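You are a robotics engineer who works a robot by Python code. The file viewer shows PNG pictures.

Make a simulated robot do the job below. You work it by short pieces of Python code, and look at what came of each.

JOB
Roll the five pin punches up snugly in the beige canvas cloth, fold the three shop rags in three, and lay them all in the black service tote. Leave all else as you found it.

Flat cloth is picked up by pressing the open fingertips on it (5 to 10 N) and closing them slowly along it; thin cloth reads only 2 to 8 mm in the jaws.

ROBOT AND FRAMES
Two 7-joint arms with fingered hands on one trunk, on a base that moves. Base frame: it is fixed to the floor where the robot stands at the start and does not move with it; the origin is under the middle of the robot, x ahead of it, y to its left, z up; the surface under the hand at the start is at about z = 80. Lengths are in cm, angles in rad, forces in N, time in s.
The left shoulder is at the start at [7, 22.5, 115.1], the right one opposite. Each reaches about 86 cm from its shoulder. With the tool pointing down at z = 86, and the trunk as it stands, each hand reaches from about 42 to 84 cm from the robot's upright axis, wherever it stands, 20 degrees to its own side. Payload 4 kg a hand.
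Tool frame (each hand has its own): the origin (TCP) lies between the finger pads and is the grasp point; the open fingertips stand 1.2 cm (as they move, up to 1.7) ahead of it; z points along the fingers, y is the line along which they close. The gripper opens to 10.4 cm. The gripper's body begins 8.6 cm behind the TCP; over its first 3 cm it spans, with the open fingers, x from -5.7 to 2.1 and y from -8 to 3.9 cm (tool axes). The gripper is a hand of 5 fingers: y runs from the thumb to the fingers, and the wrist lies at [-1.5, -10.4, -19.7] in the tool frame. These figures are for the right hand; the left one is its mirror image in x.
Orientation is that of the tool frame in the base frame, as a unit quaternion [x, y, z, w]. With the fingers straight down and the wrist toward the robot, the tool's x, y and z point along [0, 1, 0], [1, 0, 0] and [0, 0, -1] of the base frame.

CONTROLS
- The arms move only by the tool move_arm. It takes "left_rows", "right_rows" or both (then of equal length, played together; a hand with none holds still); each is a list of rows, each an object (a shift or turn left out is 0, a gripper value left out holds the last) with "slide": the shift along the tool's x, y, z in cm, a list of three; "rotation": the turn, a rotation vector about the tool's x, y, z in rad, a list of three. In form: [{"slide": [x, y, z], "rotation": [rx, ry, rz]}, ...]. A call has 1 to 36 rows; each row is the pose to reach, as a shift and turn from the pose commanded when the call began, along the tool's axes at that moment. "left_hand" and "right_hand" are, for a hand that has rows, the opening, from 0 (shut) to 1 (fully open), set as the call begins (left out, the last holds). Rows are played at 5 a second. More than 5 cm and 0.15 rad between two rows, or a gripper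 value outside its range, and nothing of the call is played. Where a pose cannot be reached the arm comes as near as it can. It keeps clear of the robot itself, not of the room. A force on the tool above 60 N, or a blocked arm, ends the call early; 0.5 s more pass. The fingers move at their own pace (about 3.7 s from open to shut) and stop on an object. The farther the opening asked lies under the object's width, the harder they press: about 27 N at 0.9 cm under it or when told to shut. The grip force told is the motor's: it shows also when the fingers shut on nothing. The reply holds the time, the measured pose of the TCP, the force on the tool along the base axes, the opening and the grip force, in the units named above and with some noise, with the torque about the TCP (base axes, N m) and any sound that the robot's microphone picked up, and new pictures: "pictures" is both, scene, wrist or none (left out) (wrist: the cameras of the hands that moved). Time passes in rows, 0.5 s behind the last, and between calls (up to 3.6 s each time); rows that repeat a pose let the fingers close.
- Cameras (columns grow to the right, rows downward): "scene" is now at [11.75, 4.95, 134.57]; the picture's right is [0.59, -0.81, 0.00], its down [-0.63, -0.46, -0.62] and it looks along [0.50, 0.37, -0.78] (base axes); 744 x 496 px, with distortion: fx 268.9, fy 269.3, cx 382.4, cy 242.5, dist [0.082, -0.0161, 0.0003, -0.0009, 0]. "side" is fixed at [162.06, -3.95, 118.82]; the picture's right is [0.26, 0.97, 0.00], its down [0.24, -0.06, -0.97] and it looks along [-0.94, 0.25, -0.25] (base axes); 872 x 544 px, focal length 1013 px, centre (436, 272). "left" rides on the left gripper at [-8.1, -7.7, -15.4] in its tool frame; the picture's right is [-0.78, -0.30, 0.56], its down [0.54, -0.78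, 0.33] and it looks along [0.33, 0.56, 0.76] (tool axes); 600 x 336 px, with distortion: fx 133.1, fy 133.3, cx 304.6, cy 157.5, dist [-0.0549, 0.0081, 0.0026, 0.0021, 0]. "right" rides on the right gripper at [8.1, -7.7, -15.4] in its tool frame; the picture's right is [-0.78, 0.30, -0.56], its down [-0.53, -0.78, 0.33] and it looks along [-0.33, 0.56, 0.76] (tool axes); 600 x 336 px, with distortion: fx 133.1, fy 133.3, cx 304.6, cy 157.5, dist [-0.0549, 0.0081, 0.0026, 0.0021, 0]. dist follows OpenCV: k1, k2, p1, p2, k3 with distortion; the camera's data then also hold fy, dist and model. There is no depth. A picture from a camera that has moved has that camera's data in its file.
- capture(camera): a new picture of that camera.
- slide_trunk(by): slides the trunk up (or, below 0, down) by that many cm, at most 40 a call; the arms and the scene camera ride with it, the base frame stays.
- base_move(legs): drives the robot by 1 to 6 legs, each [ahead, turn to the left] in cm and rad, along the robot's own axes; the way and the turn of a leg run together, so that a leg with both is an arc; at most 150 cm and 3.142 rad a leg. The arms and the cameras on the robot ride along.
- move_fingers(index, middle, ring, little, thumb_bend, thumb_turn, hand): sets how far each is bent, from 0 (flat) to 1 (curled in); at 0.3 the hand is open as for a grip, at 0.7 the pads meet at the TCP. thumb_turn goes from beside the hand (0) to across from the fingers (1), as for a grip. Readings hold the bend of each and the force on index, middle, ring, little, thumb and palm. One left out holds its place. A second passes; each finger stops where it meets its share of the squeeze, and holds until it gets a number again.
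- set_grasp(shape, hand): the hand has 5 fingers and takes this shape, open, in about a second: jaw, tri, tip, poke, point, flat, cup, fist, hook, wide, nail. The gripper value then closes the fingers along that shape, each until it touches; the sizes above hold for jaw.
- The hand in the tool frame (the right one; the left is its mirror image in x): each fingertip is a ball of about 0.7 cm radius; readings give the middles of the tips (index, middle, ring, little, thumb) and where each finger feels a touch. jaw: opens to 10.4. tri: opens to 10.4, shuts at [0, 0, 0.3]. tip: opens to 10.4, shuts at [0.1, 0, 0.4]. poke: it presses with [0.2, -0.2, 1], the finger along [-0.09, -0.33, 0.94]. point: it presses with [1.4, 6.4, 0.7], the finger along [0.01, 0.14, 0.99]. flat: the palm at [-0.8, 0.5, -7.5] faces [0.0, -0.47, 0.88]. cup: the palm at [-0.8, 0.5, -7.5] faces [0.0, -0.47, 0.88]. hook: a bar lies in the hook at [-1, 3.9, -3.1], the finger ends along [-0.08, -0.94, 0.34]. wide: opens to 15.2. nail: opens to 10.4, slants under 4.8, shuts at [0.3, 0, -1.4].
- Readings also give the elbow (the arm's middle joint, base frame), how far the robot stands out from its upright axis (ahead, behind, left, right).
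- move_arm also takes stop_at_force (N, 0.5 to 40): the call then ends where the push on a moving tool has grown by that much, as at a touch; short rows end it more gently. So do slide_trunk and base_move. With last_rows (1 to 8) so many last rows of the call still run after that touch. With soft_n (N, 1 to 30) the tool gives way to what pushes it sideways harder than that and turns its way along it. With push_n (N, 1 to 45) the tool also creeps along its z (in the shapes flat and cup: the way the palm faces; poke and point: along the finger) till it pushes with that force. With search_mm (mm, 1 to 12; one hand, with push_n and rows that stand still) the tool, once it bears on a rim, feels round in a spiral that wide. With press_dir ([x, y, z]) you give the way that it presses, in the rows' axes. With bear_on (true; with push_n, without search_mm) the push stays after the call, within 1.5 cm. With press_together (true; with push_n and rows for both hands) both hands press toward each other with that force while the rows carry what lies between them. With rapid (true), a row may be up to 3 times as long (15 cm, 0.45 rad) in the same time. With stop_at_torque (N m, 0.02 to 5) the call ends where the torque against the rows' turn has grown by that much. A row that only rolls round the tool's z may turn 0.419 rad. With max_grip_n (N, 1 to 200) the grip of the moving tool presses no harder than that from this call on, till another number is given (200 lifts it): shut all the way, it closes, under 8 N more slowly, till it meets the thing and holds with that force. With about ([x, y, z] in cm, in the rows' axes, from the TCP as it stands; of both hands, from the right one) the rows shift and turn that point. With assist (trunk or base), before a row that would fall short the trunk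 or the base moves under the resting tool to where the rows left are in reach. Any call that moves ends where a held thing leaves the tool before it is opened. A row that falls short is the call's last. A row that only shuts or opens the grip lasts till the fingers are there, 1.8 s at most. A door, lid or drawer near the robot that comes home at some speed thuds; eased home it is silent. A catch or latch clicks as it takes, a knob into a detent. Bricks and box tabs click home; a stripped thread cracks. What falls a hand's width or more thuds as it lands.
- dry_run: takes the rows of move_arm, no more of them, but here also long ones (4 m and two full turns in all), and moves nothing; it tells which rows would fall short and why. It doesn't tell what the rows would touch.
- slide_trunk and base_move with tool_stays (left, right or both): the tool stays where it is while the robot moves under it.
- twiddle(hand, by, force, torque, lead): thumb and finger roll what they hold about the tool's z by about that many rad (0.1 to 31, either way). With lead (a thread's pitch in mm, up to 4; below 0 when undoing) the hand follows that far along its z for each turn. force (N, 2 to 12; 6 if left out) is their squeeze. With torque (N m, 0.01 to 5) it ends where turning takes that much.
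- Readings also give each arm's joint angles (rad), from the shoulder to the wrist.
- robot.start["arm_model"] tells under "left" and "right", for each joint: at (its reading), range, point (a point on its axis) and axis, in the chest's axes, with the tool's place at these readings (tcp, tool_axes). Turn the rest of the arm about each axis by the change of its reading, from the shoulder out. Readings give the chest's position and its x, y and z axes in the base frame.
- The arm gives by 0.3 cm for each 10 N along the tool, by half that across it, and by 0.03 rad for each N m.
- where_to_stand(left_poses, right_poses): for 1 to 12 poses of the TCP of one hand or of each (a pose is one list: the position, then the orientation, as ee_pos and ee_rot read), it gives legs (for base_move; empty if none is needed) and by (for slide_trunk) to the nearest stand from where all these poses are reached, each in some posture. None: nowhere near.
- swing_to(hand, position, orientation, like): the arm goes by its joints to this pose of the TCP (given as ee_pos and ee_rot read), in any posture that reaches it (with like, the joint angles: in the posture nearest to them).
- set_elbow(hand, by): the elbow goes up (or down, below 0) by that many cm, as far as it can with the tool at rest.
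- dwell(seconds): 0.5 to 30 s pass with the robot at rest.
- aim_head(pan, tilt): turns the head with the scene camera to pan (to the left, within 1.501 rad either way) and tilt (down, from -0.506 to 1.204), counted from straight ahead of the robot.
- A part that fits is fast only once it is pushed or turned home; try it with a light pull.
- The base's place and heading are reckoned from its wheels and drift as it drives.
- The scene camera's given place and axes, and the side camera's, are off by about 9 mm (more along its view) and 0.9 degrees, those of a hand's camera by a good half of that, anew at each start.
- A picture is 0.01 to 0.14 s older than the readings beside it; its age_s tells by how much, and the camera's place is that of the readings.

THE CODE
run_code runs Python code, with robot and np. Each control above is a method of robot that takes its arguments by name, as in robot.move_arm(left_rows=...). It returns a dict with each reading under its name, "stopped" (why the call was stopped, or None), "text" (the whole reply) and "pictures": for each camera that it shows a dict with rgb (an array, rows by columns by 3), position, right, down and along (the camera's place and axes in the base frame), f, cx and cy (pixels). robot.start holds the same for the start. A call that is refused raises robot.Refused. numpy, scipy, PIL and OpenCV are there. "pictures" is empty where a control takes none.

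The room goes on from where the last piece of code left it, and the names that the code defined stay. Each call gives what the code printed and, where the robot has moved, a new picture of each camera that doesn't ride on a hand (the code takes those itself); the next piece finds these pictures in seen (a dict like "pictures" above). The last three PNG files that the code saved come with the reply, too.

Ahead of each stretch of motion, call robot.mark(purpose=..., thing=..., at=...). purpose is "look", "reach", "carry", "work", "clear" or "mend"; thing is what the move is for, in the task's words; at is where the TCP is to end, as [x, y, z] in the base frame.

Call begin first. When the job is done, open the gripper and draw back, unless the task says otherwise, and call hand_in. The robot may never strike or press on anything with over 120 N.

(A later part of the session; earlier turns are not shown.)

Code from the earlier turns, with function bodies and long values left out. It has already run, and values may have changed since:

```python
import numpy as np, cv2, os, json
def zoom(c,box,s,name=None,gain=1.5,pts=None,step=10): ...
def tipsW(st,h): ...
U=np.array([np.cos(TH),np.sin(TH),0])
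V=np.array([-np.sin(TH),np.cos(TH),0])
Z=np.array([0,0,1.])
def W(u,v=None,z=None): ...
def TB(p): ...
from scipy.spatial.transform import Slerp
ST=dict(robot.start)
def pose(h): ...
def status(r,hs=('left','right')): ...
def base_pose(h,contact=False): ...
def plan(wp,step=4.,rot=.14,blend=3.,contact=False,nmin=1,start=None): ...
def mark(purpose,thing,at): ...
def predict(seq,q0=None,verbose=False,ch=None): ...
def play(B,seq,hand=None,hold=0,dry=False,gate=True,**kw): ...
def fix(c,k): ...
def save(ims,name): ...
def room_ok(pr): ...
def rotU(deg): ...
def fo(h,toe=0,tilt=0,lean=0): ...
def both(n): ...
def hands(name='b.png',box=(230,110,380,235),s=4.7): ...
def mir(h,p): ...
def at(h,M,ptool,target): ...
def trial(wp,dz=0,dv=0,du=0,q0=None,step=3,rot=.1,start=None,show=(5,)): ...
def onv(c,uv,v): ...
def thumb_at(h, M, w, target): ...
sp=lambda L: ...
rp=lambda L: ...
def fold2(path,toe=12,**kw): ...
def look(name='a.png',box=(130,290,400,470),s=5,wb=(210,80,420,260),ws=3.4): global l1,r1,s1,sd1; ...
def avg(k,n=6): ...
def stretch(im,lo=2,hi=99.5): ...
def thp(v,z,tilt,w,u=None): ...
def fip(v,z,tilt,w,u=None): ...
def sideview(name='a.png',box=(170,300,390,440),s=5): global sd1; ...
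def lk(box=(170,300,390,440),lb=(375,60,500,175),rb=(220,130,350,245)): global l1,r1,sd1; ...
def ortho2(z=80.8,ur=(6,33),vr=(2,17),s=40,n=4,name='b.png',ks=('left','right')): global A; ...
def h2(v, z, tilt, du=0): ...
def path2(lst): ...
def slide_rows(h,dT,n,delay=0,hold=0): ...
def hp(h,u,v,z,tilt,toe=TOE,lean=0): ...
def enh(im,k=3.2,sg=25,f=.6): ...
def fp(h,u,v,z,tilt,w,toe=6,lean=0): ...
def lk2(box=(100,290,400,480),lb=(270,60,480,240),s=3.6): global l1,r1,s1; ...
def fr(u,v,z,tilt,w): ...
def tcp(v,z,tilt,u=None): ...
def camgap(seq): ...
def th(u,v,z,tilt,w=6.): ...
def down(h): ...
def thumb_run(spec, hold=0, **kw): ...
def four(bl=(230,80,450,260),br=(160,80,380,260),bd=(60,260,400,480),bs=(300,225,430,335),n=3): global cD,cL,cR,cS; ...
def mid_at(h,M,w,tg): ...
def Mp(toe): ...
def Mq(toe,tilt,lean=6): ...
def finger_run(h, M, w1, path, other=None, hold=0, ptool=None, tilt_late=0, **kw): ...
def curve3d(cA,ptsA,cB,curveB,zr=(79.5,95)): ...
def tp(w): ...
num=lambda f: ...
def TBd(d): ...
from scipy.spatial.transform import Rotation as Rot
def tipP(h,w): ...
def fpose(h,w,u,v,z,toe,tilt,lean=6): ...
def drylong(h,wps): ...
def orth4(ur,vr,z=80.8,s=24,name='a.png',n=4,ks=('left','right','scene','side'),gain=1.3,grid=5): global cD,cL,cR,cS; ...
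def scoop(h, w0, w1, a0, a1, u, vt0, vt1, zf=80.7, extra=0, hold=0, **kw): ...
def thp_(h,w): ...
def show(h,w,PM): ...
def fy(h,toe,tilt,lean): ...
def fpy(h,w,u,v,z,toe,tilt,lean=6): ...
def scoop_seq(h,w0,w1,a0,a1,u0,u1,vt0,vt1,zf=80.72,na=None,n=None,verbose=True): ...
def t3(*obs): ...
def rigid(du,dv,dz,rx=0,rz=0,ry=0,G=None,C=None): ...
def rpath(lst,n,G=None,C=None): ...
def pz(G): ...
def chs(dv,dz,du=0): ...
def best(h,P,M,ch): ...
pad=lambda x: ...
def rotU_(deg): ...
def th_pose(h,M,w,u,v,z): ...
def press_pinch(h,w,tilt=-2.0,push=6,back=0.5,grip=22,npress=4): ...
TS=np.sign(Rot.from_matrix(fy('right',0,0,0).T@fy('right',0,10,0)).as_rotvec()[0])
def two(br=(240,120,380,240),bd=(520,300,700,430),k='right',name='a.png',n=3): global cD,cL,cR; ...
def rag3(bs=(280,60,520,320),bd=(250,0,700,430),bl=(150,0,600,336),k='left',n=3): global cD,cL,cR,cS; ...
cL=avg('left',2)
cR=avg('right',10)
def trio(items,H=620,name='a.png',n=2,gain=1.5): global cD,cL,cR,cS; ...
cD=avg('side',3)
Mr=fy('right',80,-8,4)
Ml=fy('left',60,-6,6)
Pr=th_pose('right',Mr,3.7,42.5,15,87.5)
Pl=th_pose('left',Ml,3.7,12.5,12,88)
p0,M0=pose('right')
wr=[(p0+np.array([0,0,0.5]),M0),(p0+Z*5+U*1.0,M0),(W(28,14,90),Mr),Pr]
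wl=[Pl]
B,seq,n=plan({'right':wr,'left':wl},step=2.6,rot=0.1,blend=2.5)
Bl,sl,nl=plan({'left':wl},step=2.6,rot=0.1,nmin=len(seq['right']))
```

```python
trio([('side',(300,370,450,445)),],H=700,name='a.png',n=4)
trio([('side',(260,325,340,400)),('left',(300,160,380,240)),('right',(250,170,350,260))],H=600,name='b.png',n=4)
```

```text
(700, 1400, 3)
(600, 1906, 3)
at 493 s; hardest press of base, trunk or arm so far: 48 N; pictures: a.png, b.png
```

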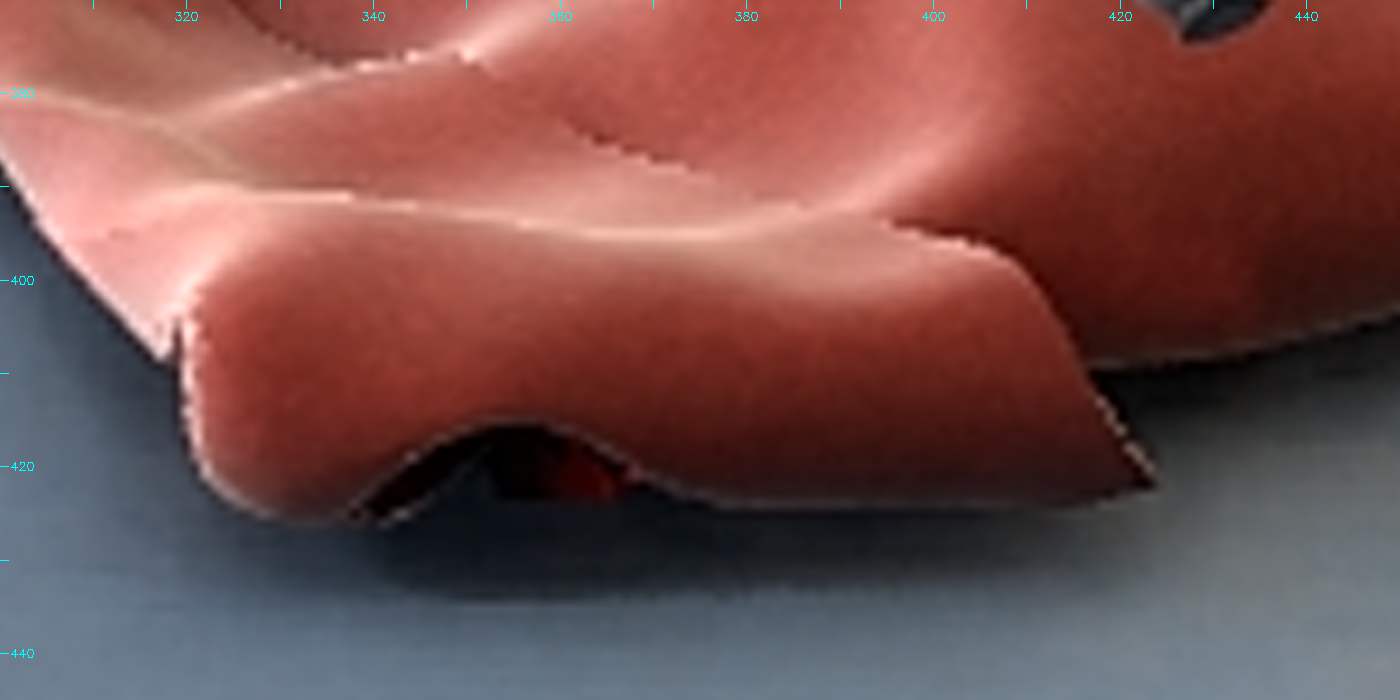

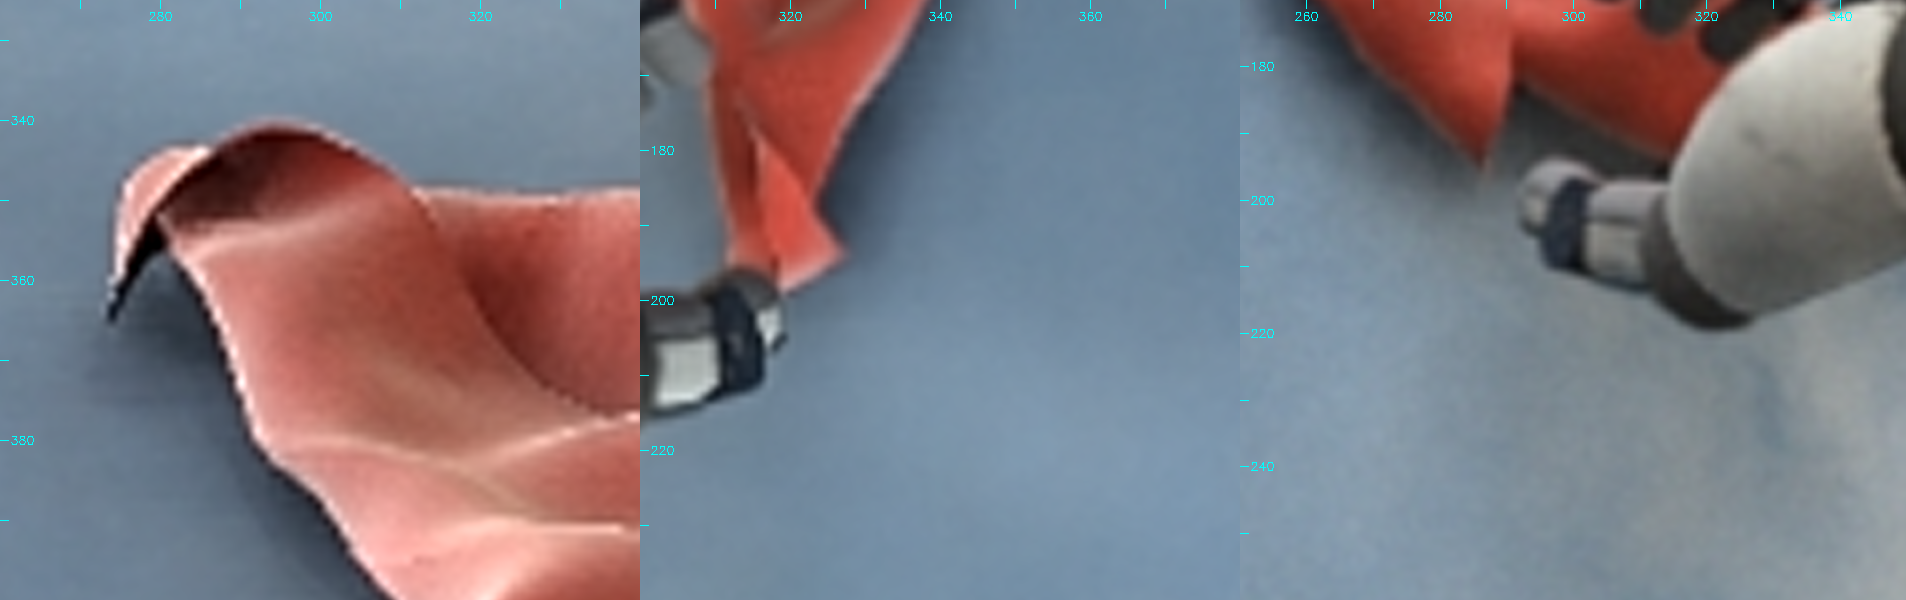

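```python
print(t3((cD,(273.5,365)),(cL,(327.3,194.3))))
print(t3((cD,(423.8,422)),(cR,(286.3,196))))
print(t3((cD,(408,398)),(cR,(291,175))))
print(t3((cD,(295,340.5)),(cL,(313,192))))
print(t3((cD,(355,415)),(cR,(268,176))))
trio([('right',(230,130,330,210))],H=800,name='a.png',n=6,gain=1.7)
```

```text
[15.6 13.8 80.1]
[39.9 16.4 80.6]
[36.3 16.5 82. ]
[15.5 16.3 82.2]
[37.3 11.2 81.8]
(800, 1000, 3)
at 493 s; hardest press of base, trunk or arm so far: 48 N; pictures: a.png
```

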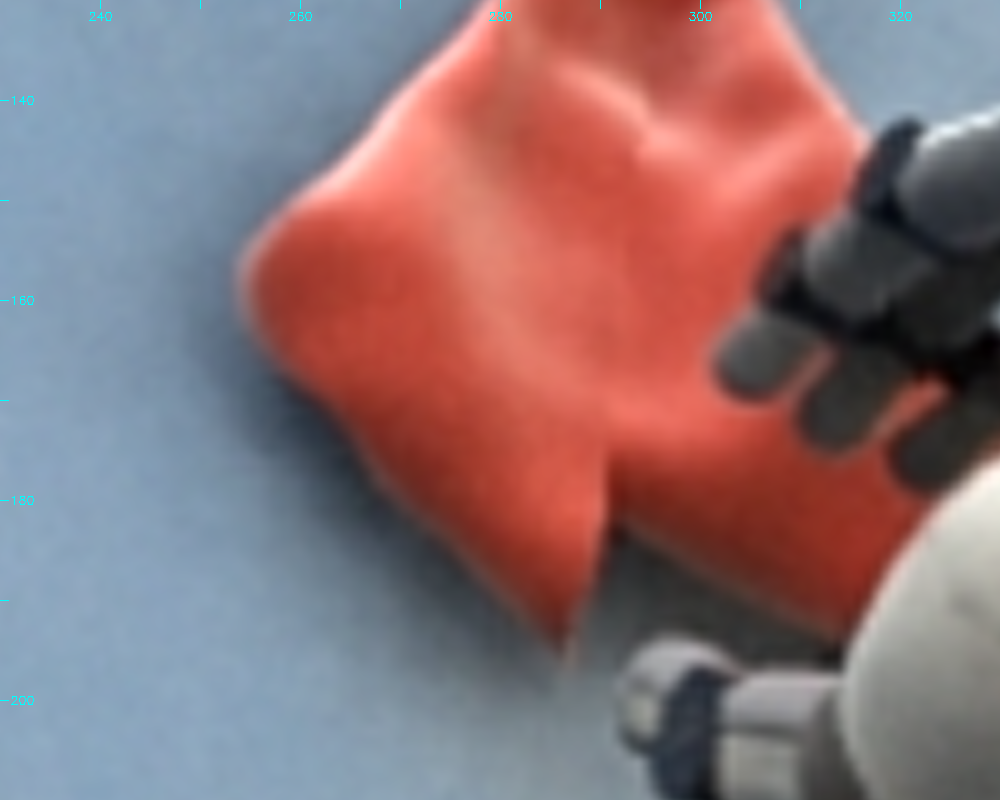

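```python
Mr=fy('right',-17,-3,7); Ml=fy('left',28,-3,6)
wR,wL=4.3,4.6
PrD=th_pose('right',Mr,wR,37.45,12.3,80.95); PlA=th_pose('left',Ml,wL,14.9,12.3,80.95)
show('right',wR,PrD); show('left',wL,PlA)
wr=[(PrD[0]+Z*4.5+U*0.6,Mr),PrD]; wl=[(PlA[0]+Z*4,Ml),PlA]
B,seq,n=plan({'right':wr,'left':wl},step=2.2,rot=0.13,blend=2)
print(n,camgap(seq).round(1))
for k in range(0,n,2): show('right',wR,seq['right'][k])
play(B,seq,dry=True); print(TS)
```

```text
right TCP [38.3 15.1 81.4] mid [40.2 17.6 81. ] idx [38.6 18.  81.2] ring [41.8 17.  81.2] th [37.4 12.3 81. ] cam [29.9  8.7 97.2] wr [ 38.7   3.  100.2]
left TCP [16.3 15.  81.4] mid [16.8 18.2 81. ] idx [18.3 17.4 81.2] ring [15.3 19.  81.3] th [14.9 12.3 81. ] cam [18.   4.5 97.1] wr [  7.8   6.6 100.3]
16 [37.5 35.4 33.2 30.9 28.6 26.3 24.  21.7 19.5 17.4 15.5 14.4 13.7 13.1 12.8 12.7]
right TCP [40.  15.4 88.2] mid [37.4 17.2 88.1] idx [37.  15.5 88.2] ring [37.9 18.8 88.4] th [42.7 14.6 87.5] cam [ 47.7   6.1 102.8] wr [ 53.3  14.8 106. ]
right TCP [39.8 15.3 87.8] mid [37.8 17.7 87.7] idx [37.  16.2 87.8] ring [38.7 19.2 87.9] th [42.3 13.9 87.1] cam [ 44.9   4.6 102.6] wr [ 52.6  11.7 105.7]
right TCP [39.6 15.3 87.4] mid [38.3 18.1 87.3] idx [37.1 16.9 87.4] ring [39.5 19.3 87.5] th [41.6 13.2 86.8] cam [ 41.9   3.9 102.5] wr [ 51.1   8.8 105.4]
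right TCP [39.5 15.2 87.1] mid [38.9 18.3 86.9] idx [37.5 17.4 87. ] ring [40.4 19.2 87.1] th [40.9 12.7 86.4] cam [ 38.8   3.9 102.3] wr [ 49.    6.4 105.2]
right TCP [39.3 15.2 86.7] mid [39.5 18.3 86.4] idx [37.9 17.8 86.6] ring [41.2 18.7 86.6] th [40.  12.4 86.1] cam [ 35.8   4.7 102.2] wr [ 46.3   4.5 105. ]
right TCP [39.1 15.1 86.3] mid [40.1 18.1 86. ] idx [38.5 18.  86.2] ring [41.9 18.1 86.2] th [39.1 12.2 85.8] cam [ 33.1   6.2 102. ] wr [ 43.2   3.4 104.9]
right TCP [39.  15.1 85.9] mid [40.7 17.7 85.6] idx [39.  18.  85.8] ring [42.4 17.2 85.7] th [38.2 12.3 85.5] cam [ 30.9   8.2 101.7] wr [ 40.    3.  104.7]
right TCP [38.5 15.1 82.3] mid [40.3 17.6 81.9] idx [38.7 18.  82.1] ring [42.  17.  82.1] th [37.6 12.3 81.8] cam [30.1  8.7 98.1] wr [ 38.8   3.  101.1]
 pred right n 16 err 0.0 margin 0.27 q [ 0.04  0.7  -0.85  2.11 -0.17 -1.26  1.38] elbow end [ 63. -16. 102.] min [ 63. -16. 102.] max [ 73.  -8. 117.]
 pred left n 16 err 0.0 margin 0.36 q [ 0.14  0.55 -0.9   2.02  0.15 -1.    0.63] elbow end [-18. -11. 100.] min [-25. -11. 100.] max [-18.  -5. 106.]
 dry: right arm near the cabinet | every row is in reach
1.0
at 493 s; hardest press of base, trunk or arm so far: 48 N; pictures: scene, side
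```

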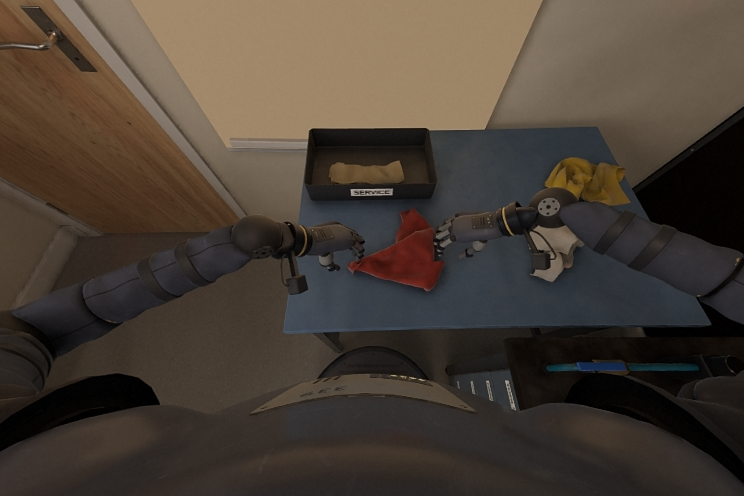

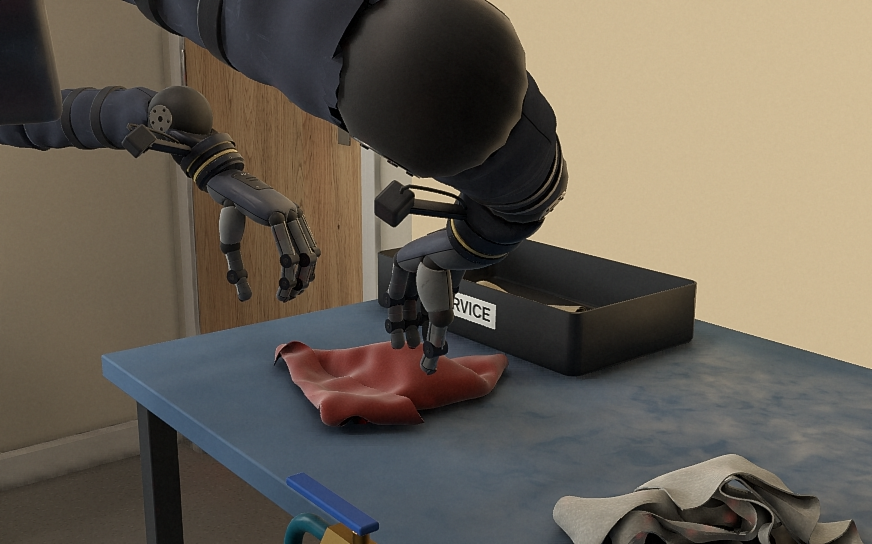

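```python
for toe,tilt,lean in [(-17,-3,7),(-12,-3,10),(-12,0,12),(-15,2,12),(-15,0,15),(-5,0,12)]:
    Mr=fy('right',toe,tilt,lean); P=th_pose('right',Mr,wR,37.45,12.3,80.95)
    B,seq,n=plan({'right':[(P[0]+Z*4.5+U*0.6,Mr),P]},step=2.2,rot=0.13,blend=2)
    pr=predict(seq); print(toe,tilt,lean,pr['right']['E'][-1].round(1),room_ok(pr),pr['right']['mg'].round(2))
print(ST.get('trunk_height'),[k for k in ST if 'trunk' in k or 'chest' in k],[ST[k] for k in ST if 'trunk' in k])
zoom(avg('scene',4),(490,320,744,496),5,name='a.png',gain=2.5,step=20);
```

```text
-17 -3 7 [ 63.1 -16.1 102.1] right arm near the cabinet 0.27
-12 -3 10 [ 64.4 -16.7 103.1] right arm near the cabinet 0.28
-12 0 12 [ 65.4 -15.6 104. ] right arm near the cabinet 0.29
-15 2 12 [ 65.3 -14.9 104. ] right arm near the cabinet 0.29
-15 0 15 [ 65.2 -16.9 103.8] right arm near the cabinet 0.28
-5 0 12 [ 66.4 -14.8 105.1] None 0.3
None ['trunk travel left (down, up)', 'chest position', 'chest axes', 'hardest press of base, trunk or arm so far'] [[-77.6, 16.4], '48 N']
at 493 s; hardest press of base, trunk or arm so far: 48 N; pictures: a.png
```

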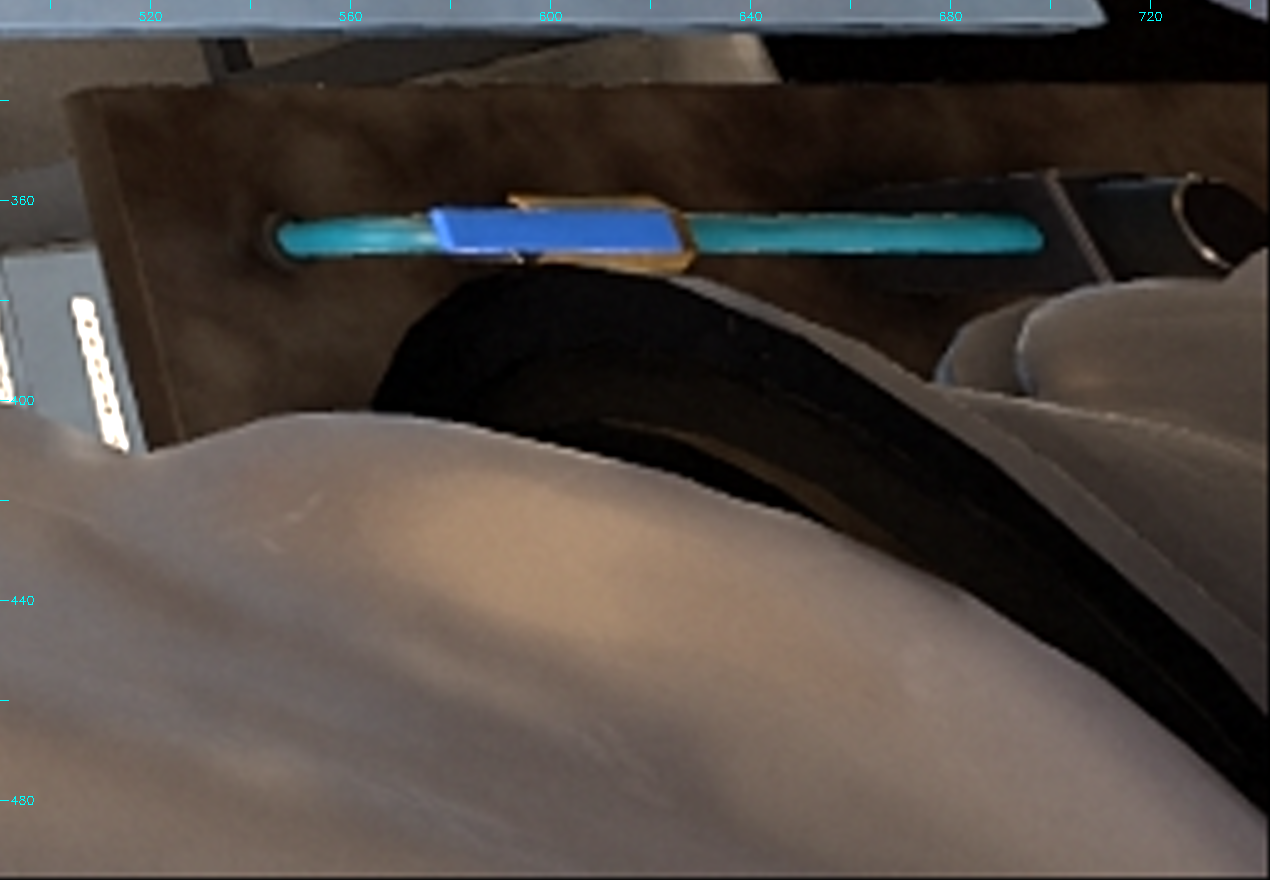

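```python
def room_ok(pr):
    for h,d in pr.items():
        for A,rad in ((d['E'],9.5),(d['Wr'],8)):
            # control box: sloped top from (54,86) to (74,97), flat beyond; v<-17
            uu=np.linspace(54,78,25); zz=np.minimum(86+(uu-54)*0.55,97)
            dv=np.maximum(A[:,1]+17,0)
            dist=np.sqrt((A[:,0,None]-uu)**2+np.maximum(A[:,2,None]-zz,0)**2+dv[:,None]**2).min()
            if dist<rad: return h+' arm near the control box %.1f'%dist
            ul=np.linspace(56,95,20); dl=np.sqrt((A[:,0,None]-ul)**2+(A[:,1,None]+9)**2+np.maximum(A[:,2,None]-91,0)**2).min()
            if dl<rad: return h+' arm near the valve %.1f'%dl
            if (A[:,1]>61).any(): return h+' arm near wall'
            if ((A[:,1]+7>0)&(A[:,0]+7>0)&(A[:,2]<85.5)).any(): return h+' arm near the table'
        if d['err']>.8: return h+' falls short in model'
Mr=fy('right',-11,-1.5,11)
PrD=th_pose('right',Mr,wR,37.7,12.3,81.05); show('right',wR,PrD)
wr=[(PrD[0]+Z*4.5+U*0.6,Mr),PrD]; wl=[(PlA[0]+Z*4,Ml),PlA]
B,seq,n=plan({'right':wr,'left':wl},step=2.0,rot=0.14,blend=2)
print(n,camgap(seq).min())
mark('reach','red shop rag',PrD[0])
r=play(B,seq,{'right':wR/10.4,'left':wL/10.4})
print([TB(p).round(2) for p in tipsW(ST,'right')]);print([TB(p).round(2) for p in tipsW(ST,'left')])
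trio([('side',(240,310,480,450))],H=700,name='a.png')
trio([('left',(250,130,380,240)),('right',(230,130,360,240))],H=700,name='b.png')
```

```text
right TCP [38.3 15.2 81.4] mid [39.9 17.8 80.9] idx [38.2 18.1 81.2] ring [41.6 17.5 81. ] th [37.7 12.3 81. ] cam [31.8  8.1 97.9] wr [ 41.4   3.5 100.2]
15 14.342925583923696
right T [38.28 15.03 81.39] w 4.18 gf 0.0 F [0.4, -0.4, 1.6] ff [0.0, 0.1, 0.0, 0.0, 0.0, 0.0] el [ 65. -16. 104.] q [ 0.04  0.79 -0.83  2.11 -0.05 -1.09  1.33]
left T [16.3  14.97 81.38] w 4.49 gf 0.1 F [-0.5, -0.5, 0.9] ff [0.1, 0.0, 0.1, 0.0, 0.0, 0.0] el [-18. -11. 100.] q [ 0.14  0.55 -0.89  2.02  0.16 -1.01  0.62]
  | left joints allow a turn about the tool's z of: [4.189, -1.396] / right joints allow a turn about the tool's z of: [1.571, -1.047] / hardest press of base, trunk or arm so far: 48 N / stops so far: 1
[array([38.17, 17.98, 81.18]), array([39.88, 17.71, 80.89]), array([41.59, 17.34, 81.01]), array([43.17, 17.18, 81.8 ]), array([37.6 , 12.18, 81.05])]
[array([18.24, 17.31, 81.12]), array([16.76, 18.13, 80.99]), array([15.34, 18.88, 81.25]), array([14.05, 19.89, 82.3 ]), array([14.99, 12.26, 80.93])]
(700, 1200, 3)
(700, 1654, 3)
at 496 s; hardest press of base, trunk or arm so far: 48 N; pictures: scene, side, a.png, b.png
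```

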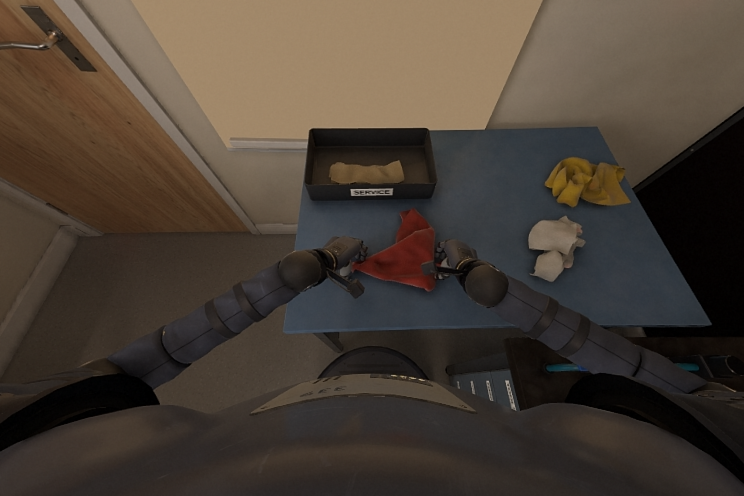

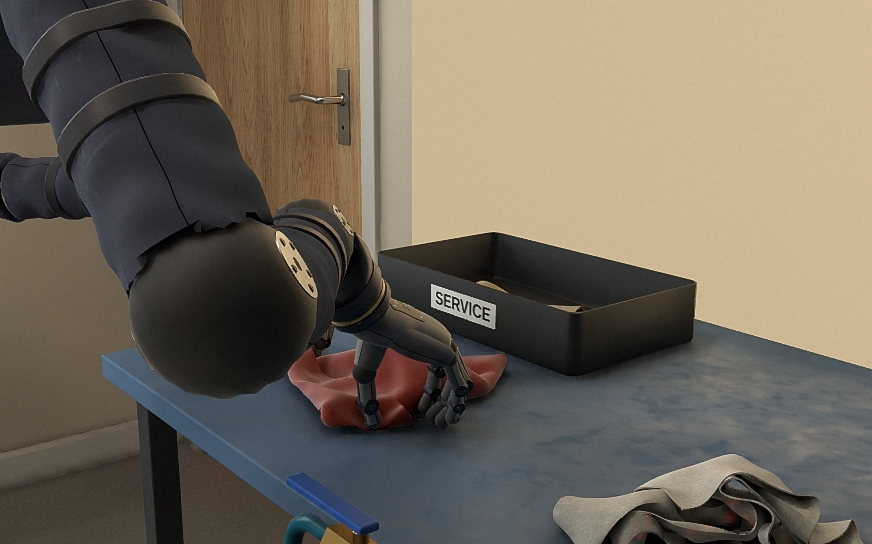

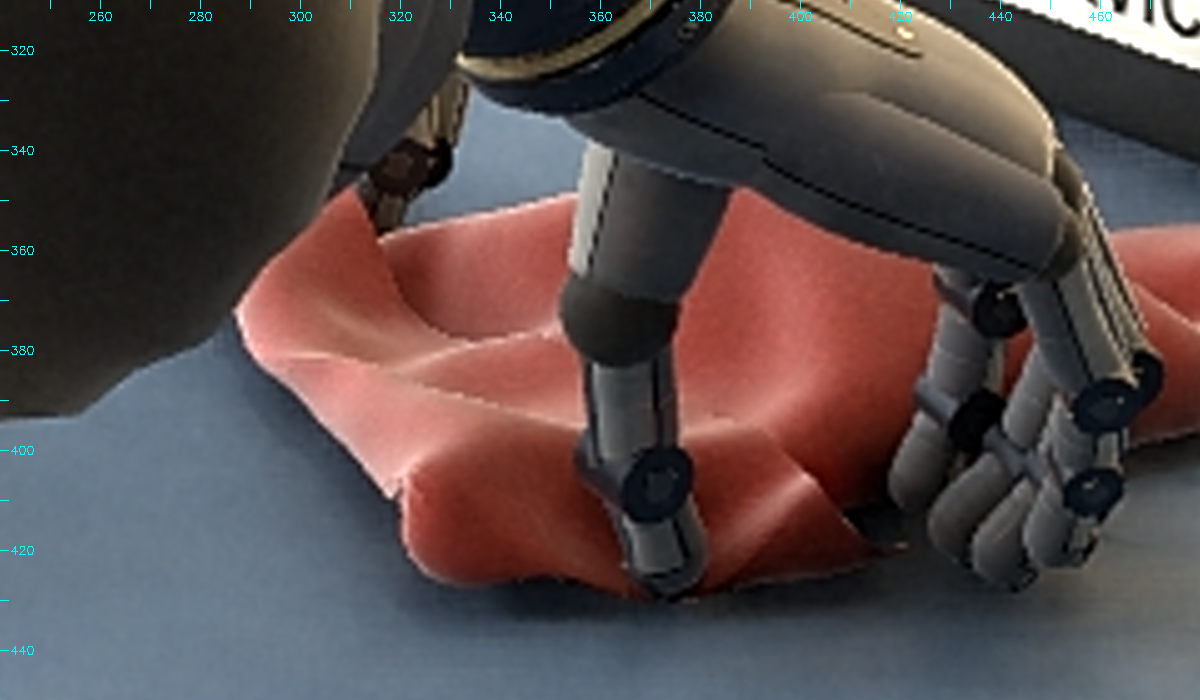

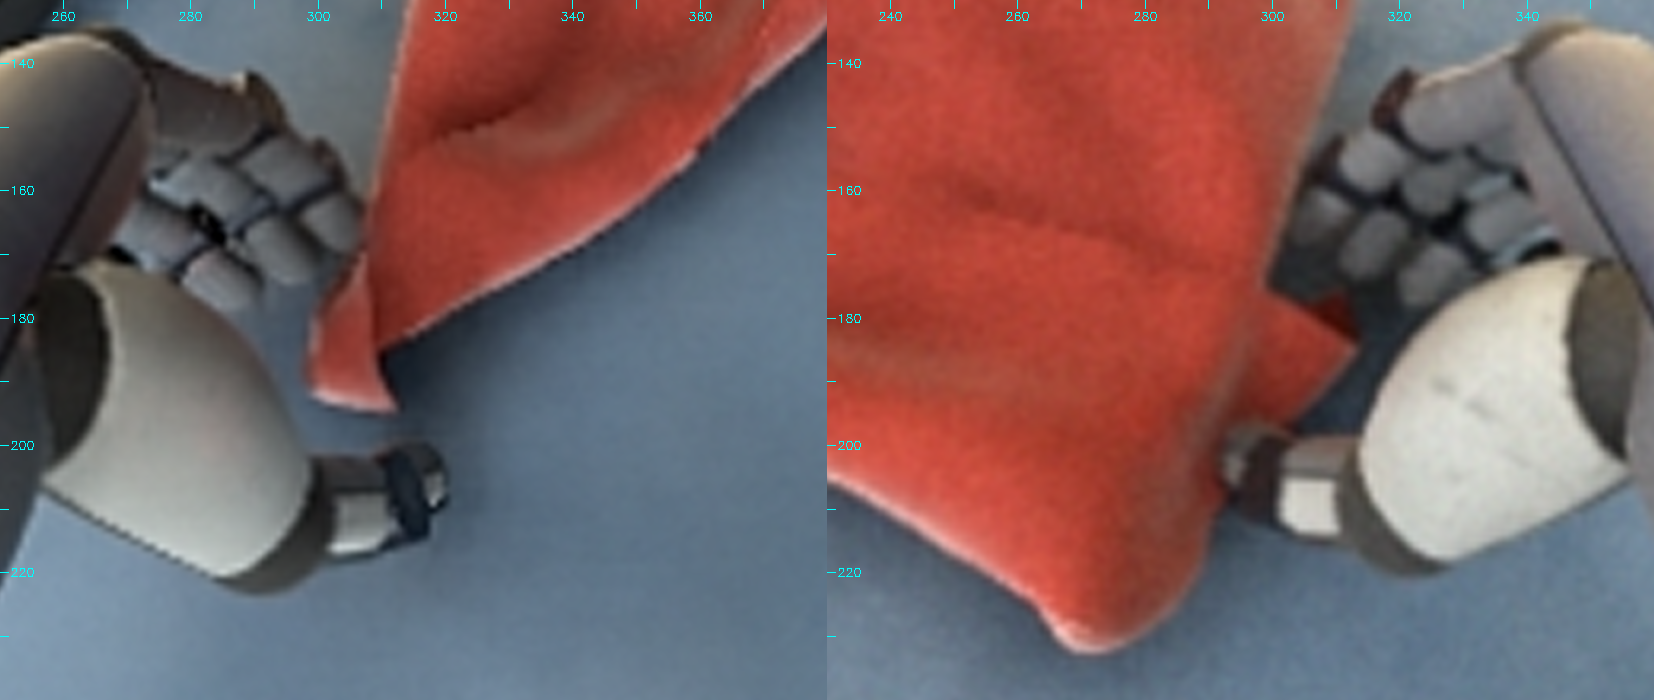

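```python
def pinch2(ws,backs,push=5.5,grip=22,npress=3,tilt=-1.0):
    rows={h+'_rows':[{'slide':[0,0,0.12*min(k,2)/2],'rotation':[np.radians(tilt)*min(k,2)/2*TS,0,0]} for k in range(1,npress+1)] for h in ws}
    r=robot.move_arm(**rows,push_n=push); status(r,tuple(ws))
    n=int(np.ceil(max(ws.values())/0.56))
    a={}
    for h in ws:
        a[h+'_rows']=[{'slide':[0,-backs[h]*min(ws[h],0.56*k),0],'rotation':[0,0,0]} for k in range(1,n+4)]; a[h+'_hand']=0.0
    r=robot.move_arm(**a,push_n=push,max_grip_n=grip); status(r,tuple(ws))
    for h in ws: print(h,[TB(p).round(2) for p in tipsW(ST,h)])
    return r
mark('reach','red shop rag',PrD[0])
pinch2({'right':4.2,'left':4.5},{'right':-0.2,'left':0.0})
trio([('side',(240,310,480,450))],H=700,name='a.png')
trio([('left',(250,130,380,240)),('right',(230,130,360,240))],H=700,name='b.png')
```

```text
right T [38.24 15.07 81.35] w 4.23 gf 0.0 F [0.6, -0.1, 4.8] ff [0.0, 0.1, 0.1, 0.0, 0.0, 0.1] el [ 65. -16. 104.] q [ 0.03  0.78 -0.83  2.11 -0.07 -1.09  1.33]
left T [16.34 14.95 81.29] w 4.64 gf 0.0 F [-0.8, 0.1, 7.2] ff [0.0, 0.0, 0.0, 0.0, 4.6, 0.0] el [-18. -11. 100.] q [ 0.12  0.55 -0.89  2.02  0.13 -1.    0.63]
  | left joints allow a turn about the tool's z of: [4.363, -1.396] / right joints allow a turn about the tool's z of: [1.571, -1.047] / hardest press of base, trunk or arm so far: 48 N / stops so far: 1
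right T [38.38 15.86 81.4 ] w 0.0 gf 21.6 F [0.7, -2.3, 6.6] ff [0.0, 2.5, 0.0, 0.0, 0.1, 0.0] el [ 65. -16. 104.] q [ 0.05  0.78 -0.82  2.09 -0.05 -1.08  1.32]
left T [16.35 14.85 81.26] w 0.0 gf 22.3 F [0.0, -0.1, 2.6] ff [0.0, 0.0, 0.0, 0.0, 0.1, 0.0] el [-18. -11. 100.] q [ 0.12  0.55 -0.89  2.02  0.13 -0.99  0.63]
  | left joints allow a turn about the tool's z of: [4.363, -1.396] / right joints allow a turn about the tool's z of: [1.571, -1.047] / hardest press of base, trunk or arm so far: 48 N / stops so far: 1
right [array([37.87, 16.4 , 81.13]), array([39.35, 16.09, 80.79]), array([41.1 , 15.35, 80.84]), array([42.61, 15.14, 81.78]), array([38.19, 14.84, 80.93])]
left [array([17.13, 14.78, 80.92]), array([15.24, 15.17, 80.76]), array([14.  , 16.1 , 80.89]), array([12.53, 17.  , 81.95]), array([15.73, 14.46, 80.99])]
(700, 1200, 3)
(700, 1654, 3)
at 500 s; hardest press of base, trunk or arm so far: 48 N; pictures: scene, side, a.png, b.png
```

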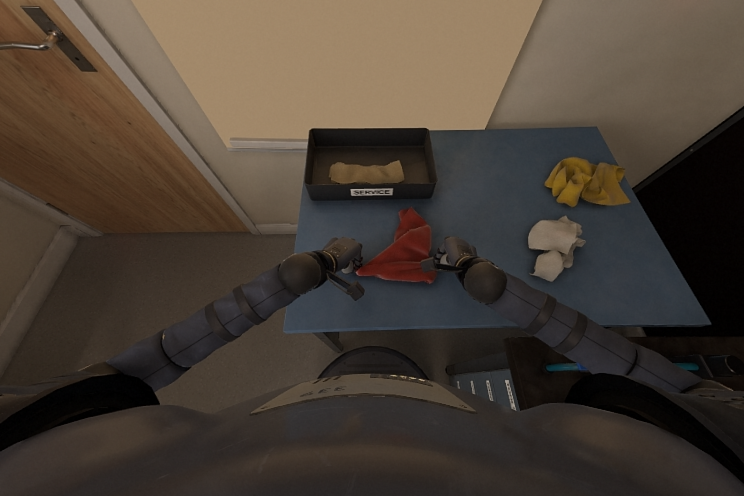

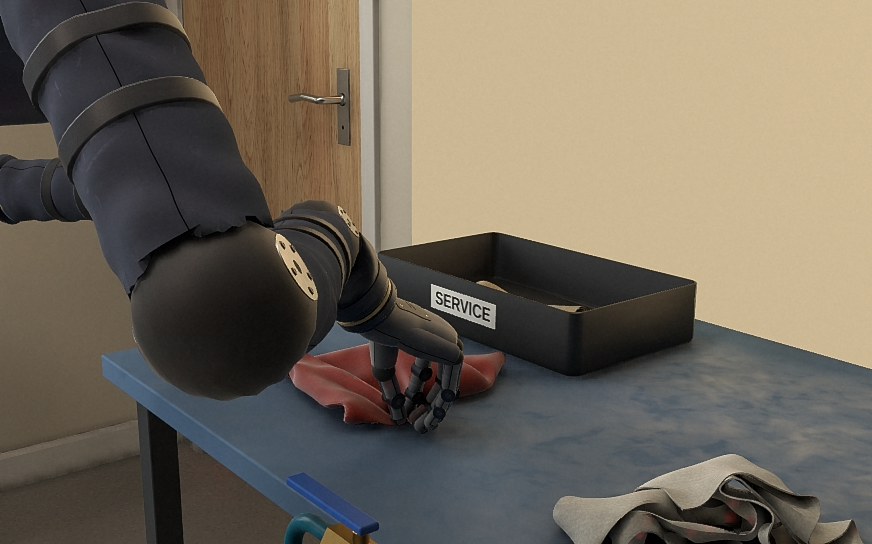

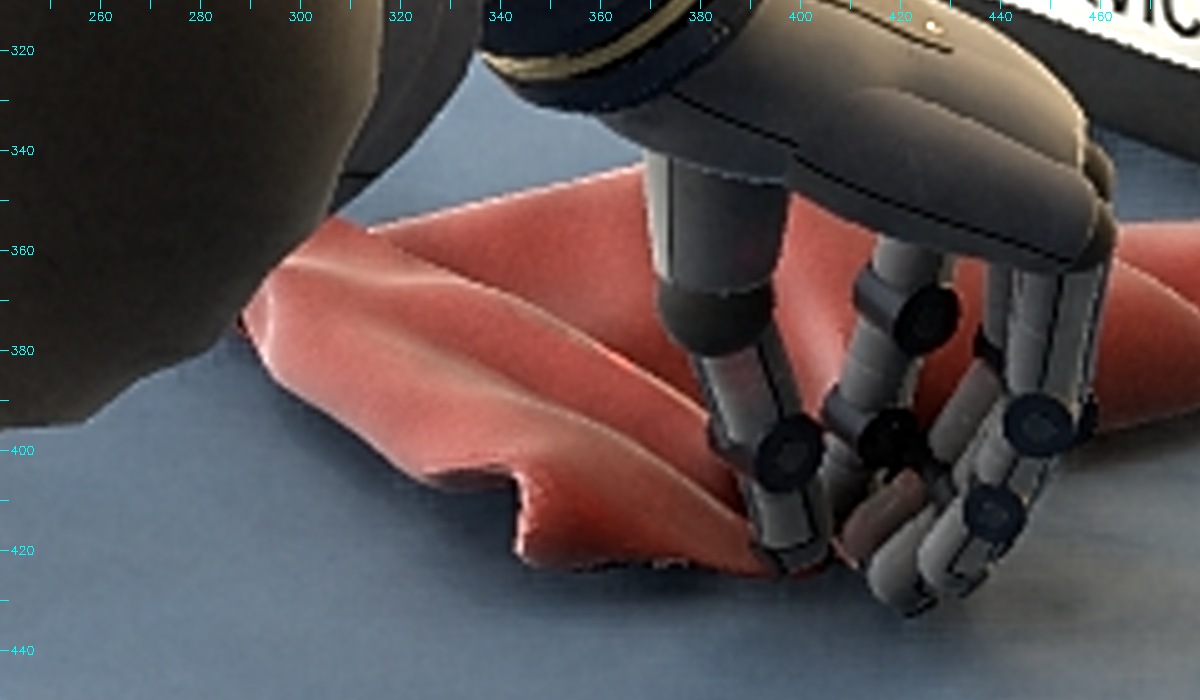

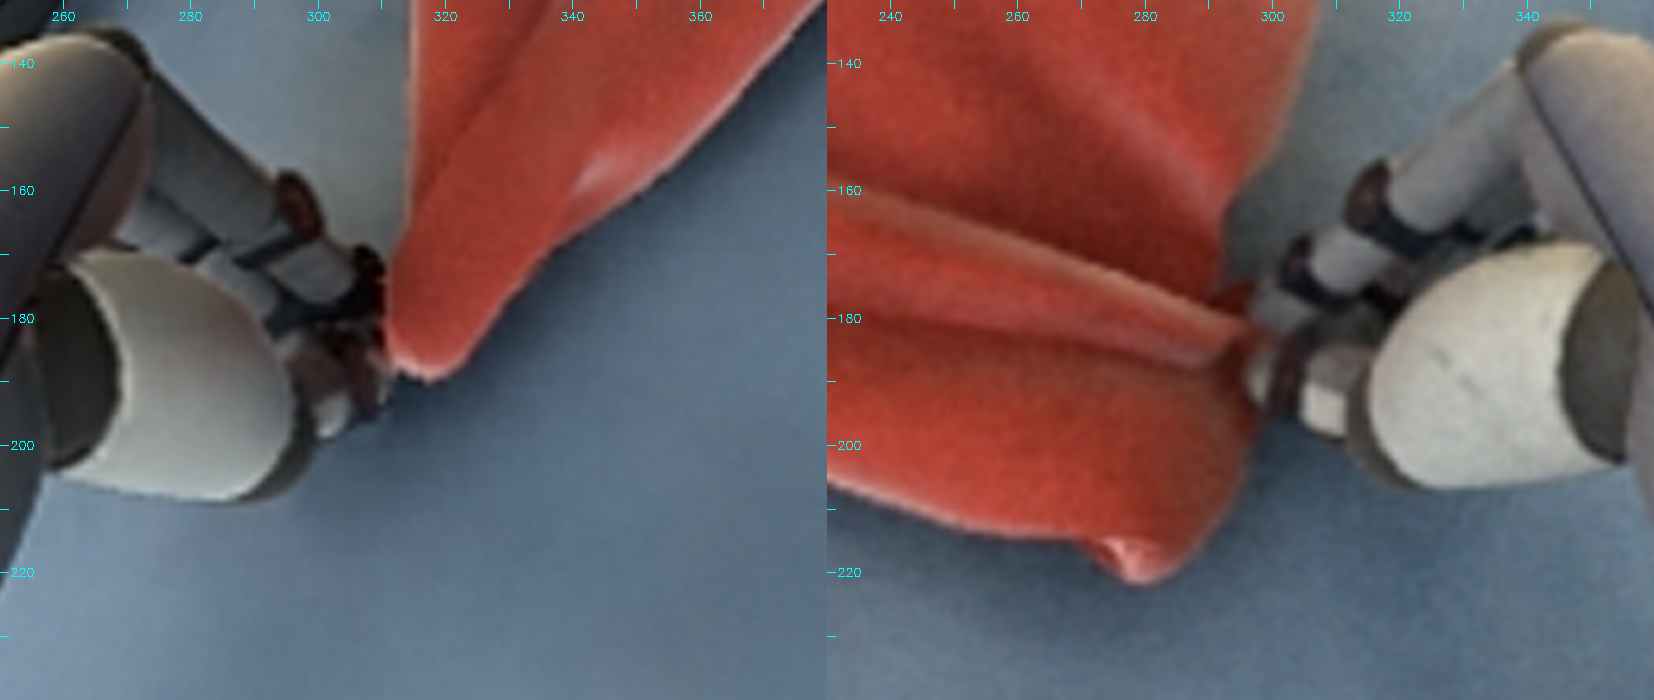

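```python
pl,Ml0=base_pose('left',True); pr_,Mr0=base_pose('right',True)
wl=[(pl+Z*2,Ml0),(W(15.8,15,88),fy('left',25,-10,8))]; wr=[(pr_+Z*2,Mr0),(W(38,15.5,88),fy('right',0,-8,10))]
B,seq,n=plan({'right':wr,'left':wl},step=1.3,rot=0.06,blend=1.5,contact=True)
print(n,camgap(seq).min())
mark('work','red shop rag',W(38,15.5,88))
r=play(B,seq)
for h in('left','right'): print(h,[TB(p).round(2) for p in tipsW(ST,h)])
trio([('left',(220,100,420,260)),('right',(190,100,390,260))],H=700,name='b.png')
```

```text
7 14.504019438174241
right T [38.07 15.47 87.88] w 0.0 gf 9.8 F [-1.0, -0.4, -1.7] ff [0.1, 0.0, 0.0, 0.0, 0.0, 0.0] el [ 68. -16. 107.] q [ 0.08  0.91 -0.8   2.28  0.02 -1.05  1.2 ]
left T [15.76 15.08 87.98] w 0.0 gf 9.6 F [0.3, -1.3, 1.2] ff [0.0, 0.0, 0.0, 0.1, 0.0, 0.0] el [-20. -12. 100.] q [ 0.09  0.61 -0.81  2.22  0.12 -1.04  0.68]
  | left joints allow a turn about the tool's z of: [5.061, -1.396] / right joints allow a turn about the tool's z of: [1.571, -0.873] / hardest press of base, trunk or arm so far: 48 N / stops so far: 1
left [array([16.61, 15.16, 87.61]), array([14.8 , 15.58, 87.39]), array([13.4 , 16.28, 87.53]), array([11.83, 17.05, 88.54]), array([15.28, 14.61, 87.63])]
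right [array([37.32, 15.82, 87.61]), array([39.08, 15.82, 87.32]), array([40.84, 15.54, 87.37]), array([42.35, 15.53, 88.35]), array([38.01, 14.36, 87.33])]
(700, 1750, 3)
at 502 s; hardest press of base, trunk or arm so far: 48 N; pictures: scene, side, b.png
```

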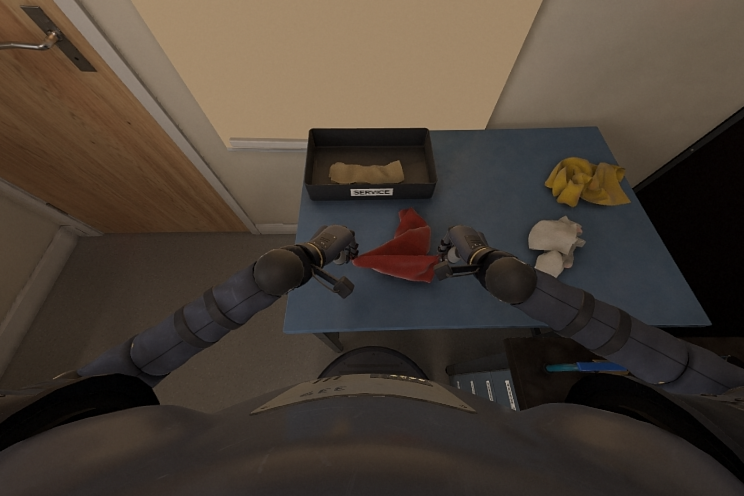

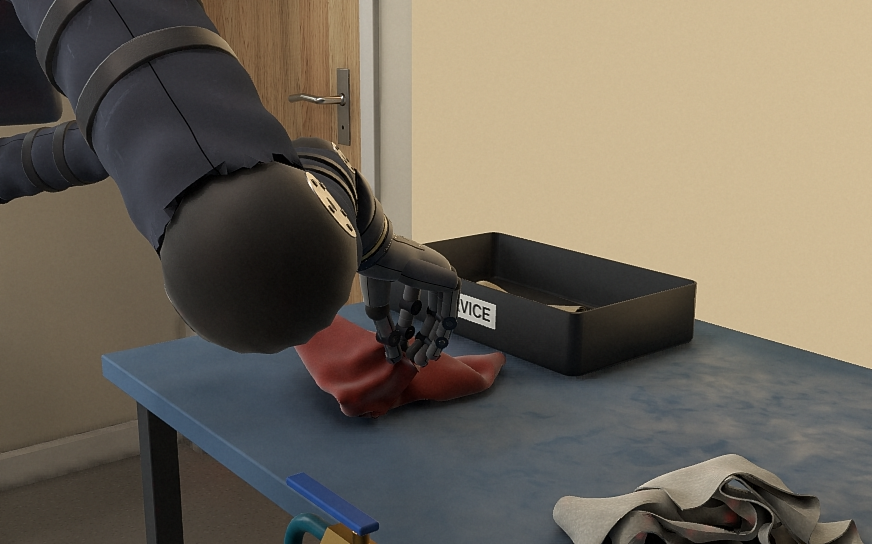

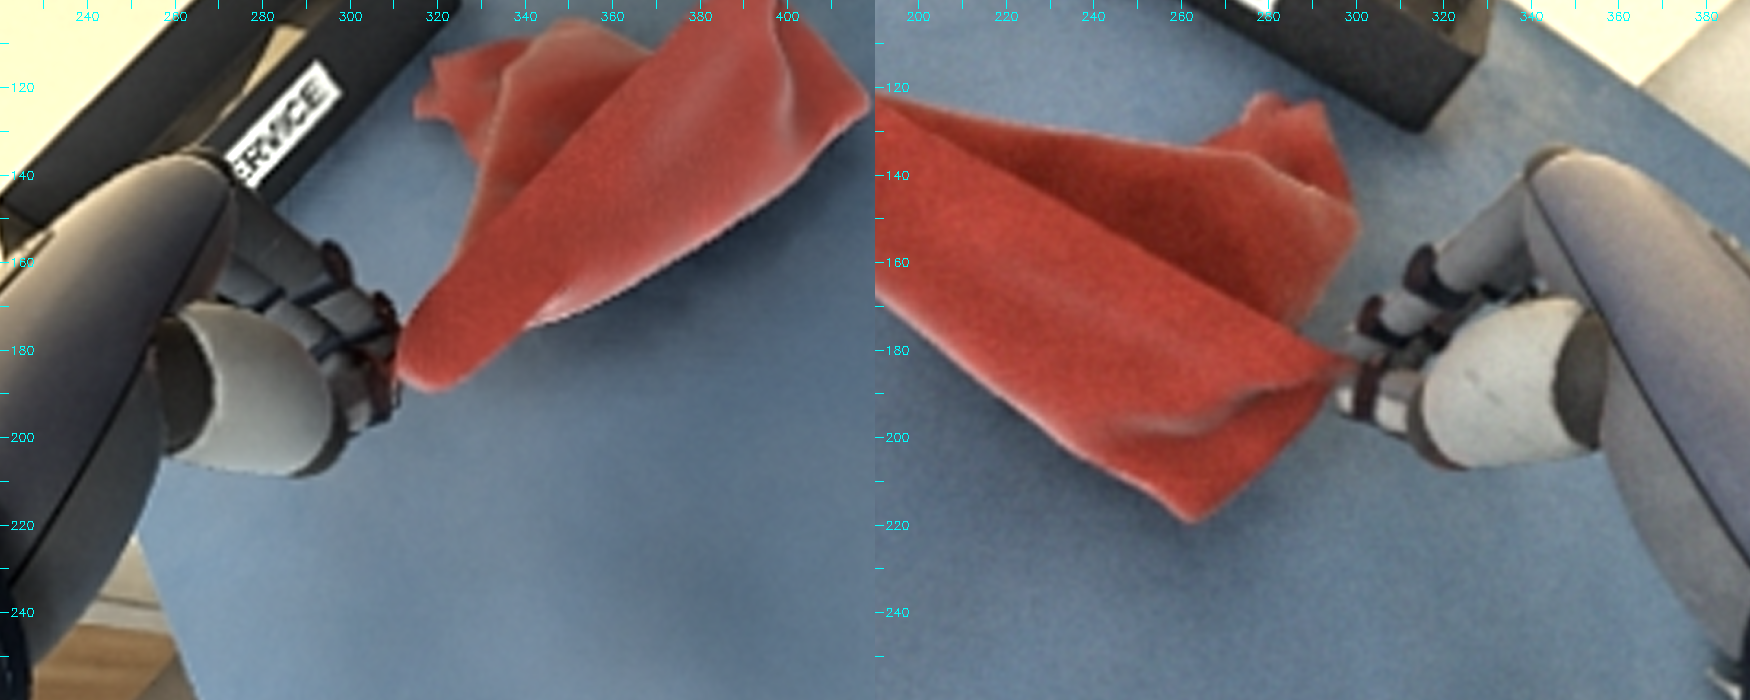

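```python
def both(uc,d,v,z,toe,tilt,lean,dz=0,dv=0):
    return {'left':(W(uc-d/2,v-dv/2,z-dz/2),fy('left',toe,tilt,lean)),'right':(W(uc+d/2,v+dv/2,z+dz/2),fy('right',toe,tilt,lean))}
def path2(lst,n=None,step=2.5,rot=0.1,contact=False,ease=0.5):
    # lst: list of dicts of poses; both hands share one parameter
    from scipy.interpolate import PchipInterpolator as PI
    B={h:base_pose(h,contact) for h in lst[0]}; L=[B]+list(lst)
    seg=[max(max(np.linalg.norm(a[h][0]-b[h][0])/step,Rot.from_matrix(a[h][1].T@b[h][1]).magnitude()/rot) for h in B) for a,b in zip(L[:-1],L[1:])]
    d=np.r_[0,np.cumsum(seg)]
    if n is None: n=int(np.ceil(d[-1]*(1+0.4*ease)))
    t=np.arange(1,n+1)/n; t=(1-ease)*t+ease*(0.5-0.5*np.cos(np.pi*t)); t=np.clip(t*d[-1],0,d[-1])
    seq={}
    for h in B:
        P=PI(d,np.array([x[h][0] for x in L])@np.array([U,V,Z]).T)(t)@np.array([U,V,Z]); Q=Slerp(d,Rot.from_matrix(np.array([x[h][1] for x in L])))(t).as_matrix()
        seq[h]=list(zip(P,Q))
    return B,seq,n
lst=[both(24.5,22.5,22,103,15,-25,10),both(21.5,22.8,29,116,18,-40,10),both(20.7,23,34,122.5,18,-45,10)]
B,seq,n=path2(lst,step=2.8)
print(n,camgap(seq).round(1)); print(np.round([np.linalg.norm(a[0]-b[0]) for a,b in zip(seq['left'],seq['right'])],1))
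play(B,seq,dry=True);
```

```text
18 [16.5 16.7 17.1 17.5 17.9 18.4 19.  19.6 20.3 20.9 21.6 22.2 22.7 23.1 23.2 23.3 23.4 23.5]
[22.3 22.3 22.3 22.4 22.4 22.4 22.5 22.5 22.6 22.6 22.7 22.7 22.8 22.8 22.9 22.9 23.  23. ]
 pred left n 18 err 0.0 margin 0.09 q [ 0.67  0.67 -0.42  2.22  0.51 -1.01  0.63] elbow end [-21.   2. 109.] min [-22. -12. 100.] max [-19.   2. 109.]
 pred right n 18 err 0.0 margin 0.12 q [ 0.86  0.79 -0.69  2.17  0.5  -0.88  0.82] elbow end [ 66.   1. 114.] min [ 66. -15. 107.] max [ 71.   1. 114.]
 dry: None | every row is in reach
at 502 s; hardest press of base, trunk or arm so far: 48 N; pictures: scene, side
```

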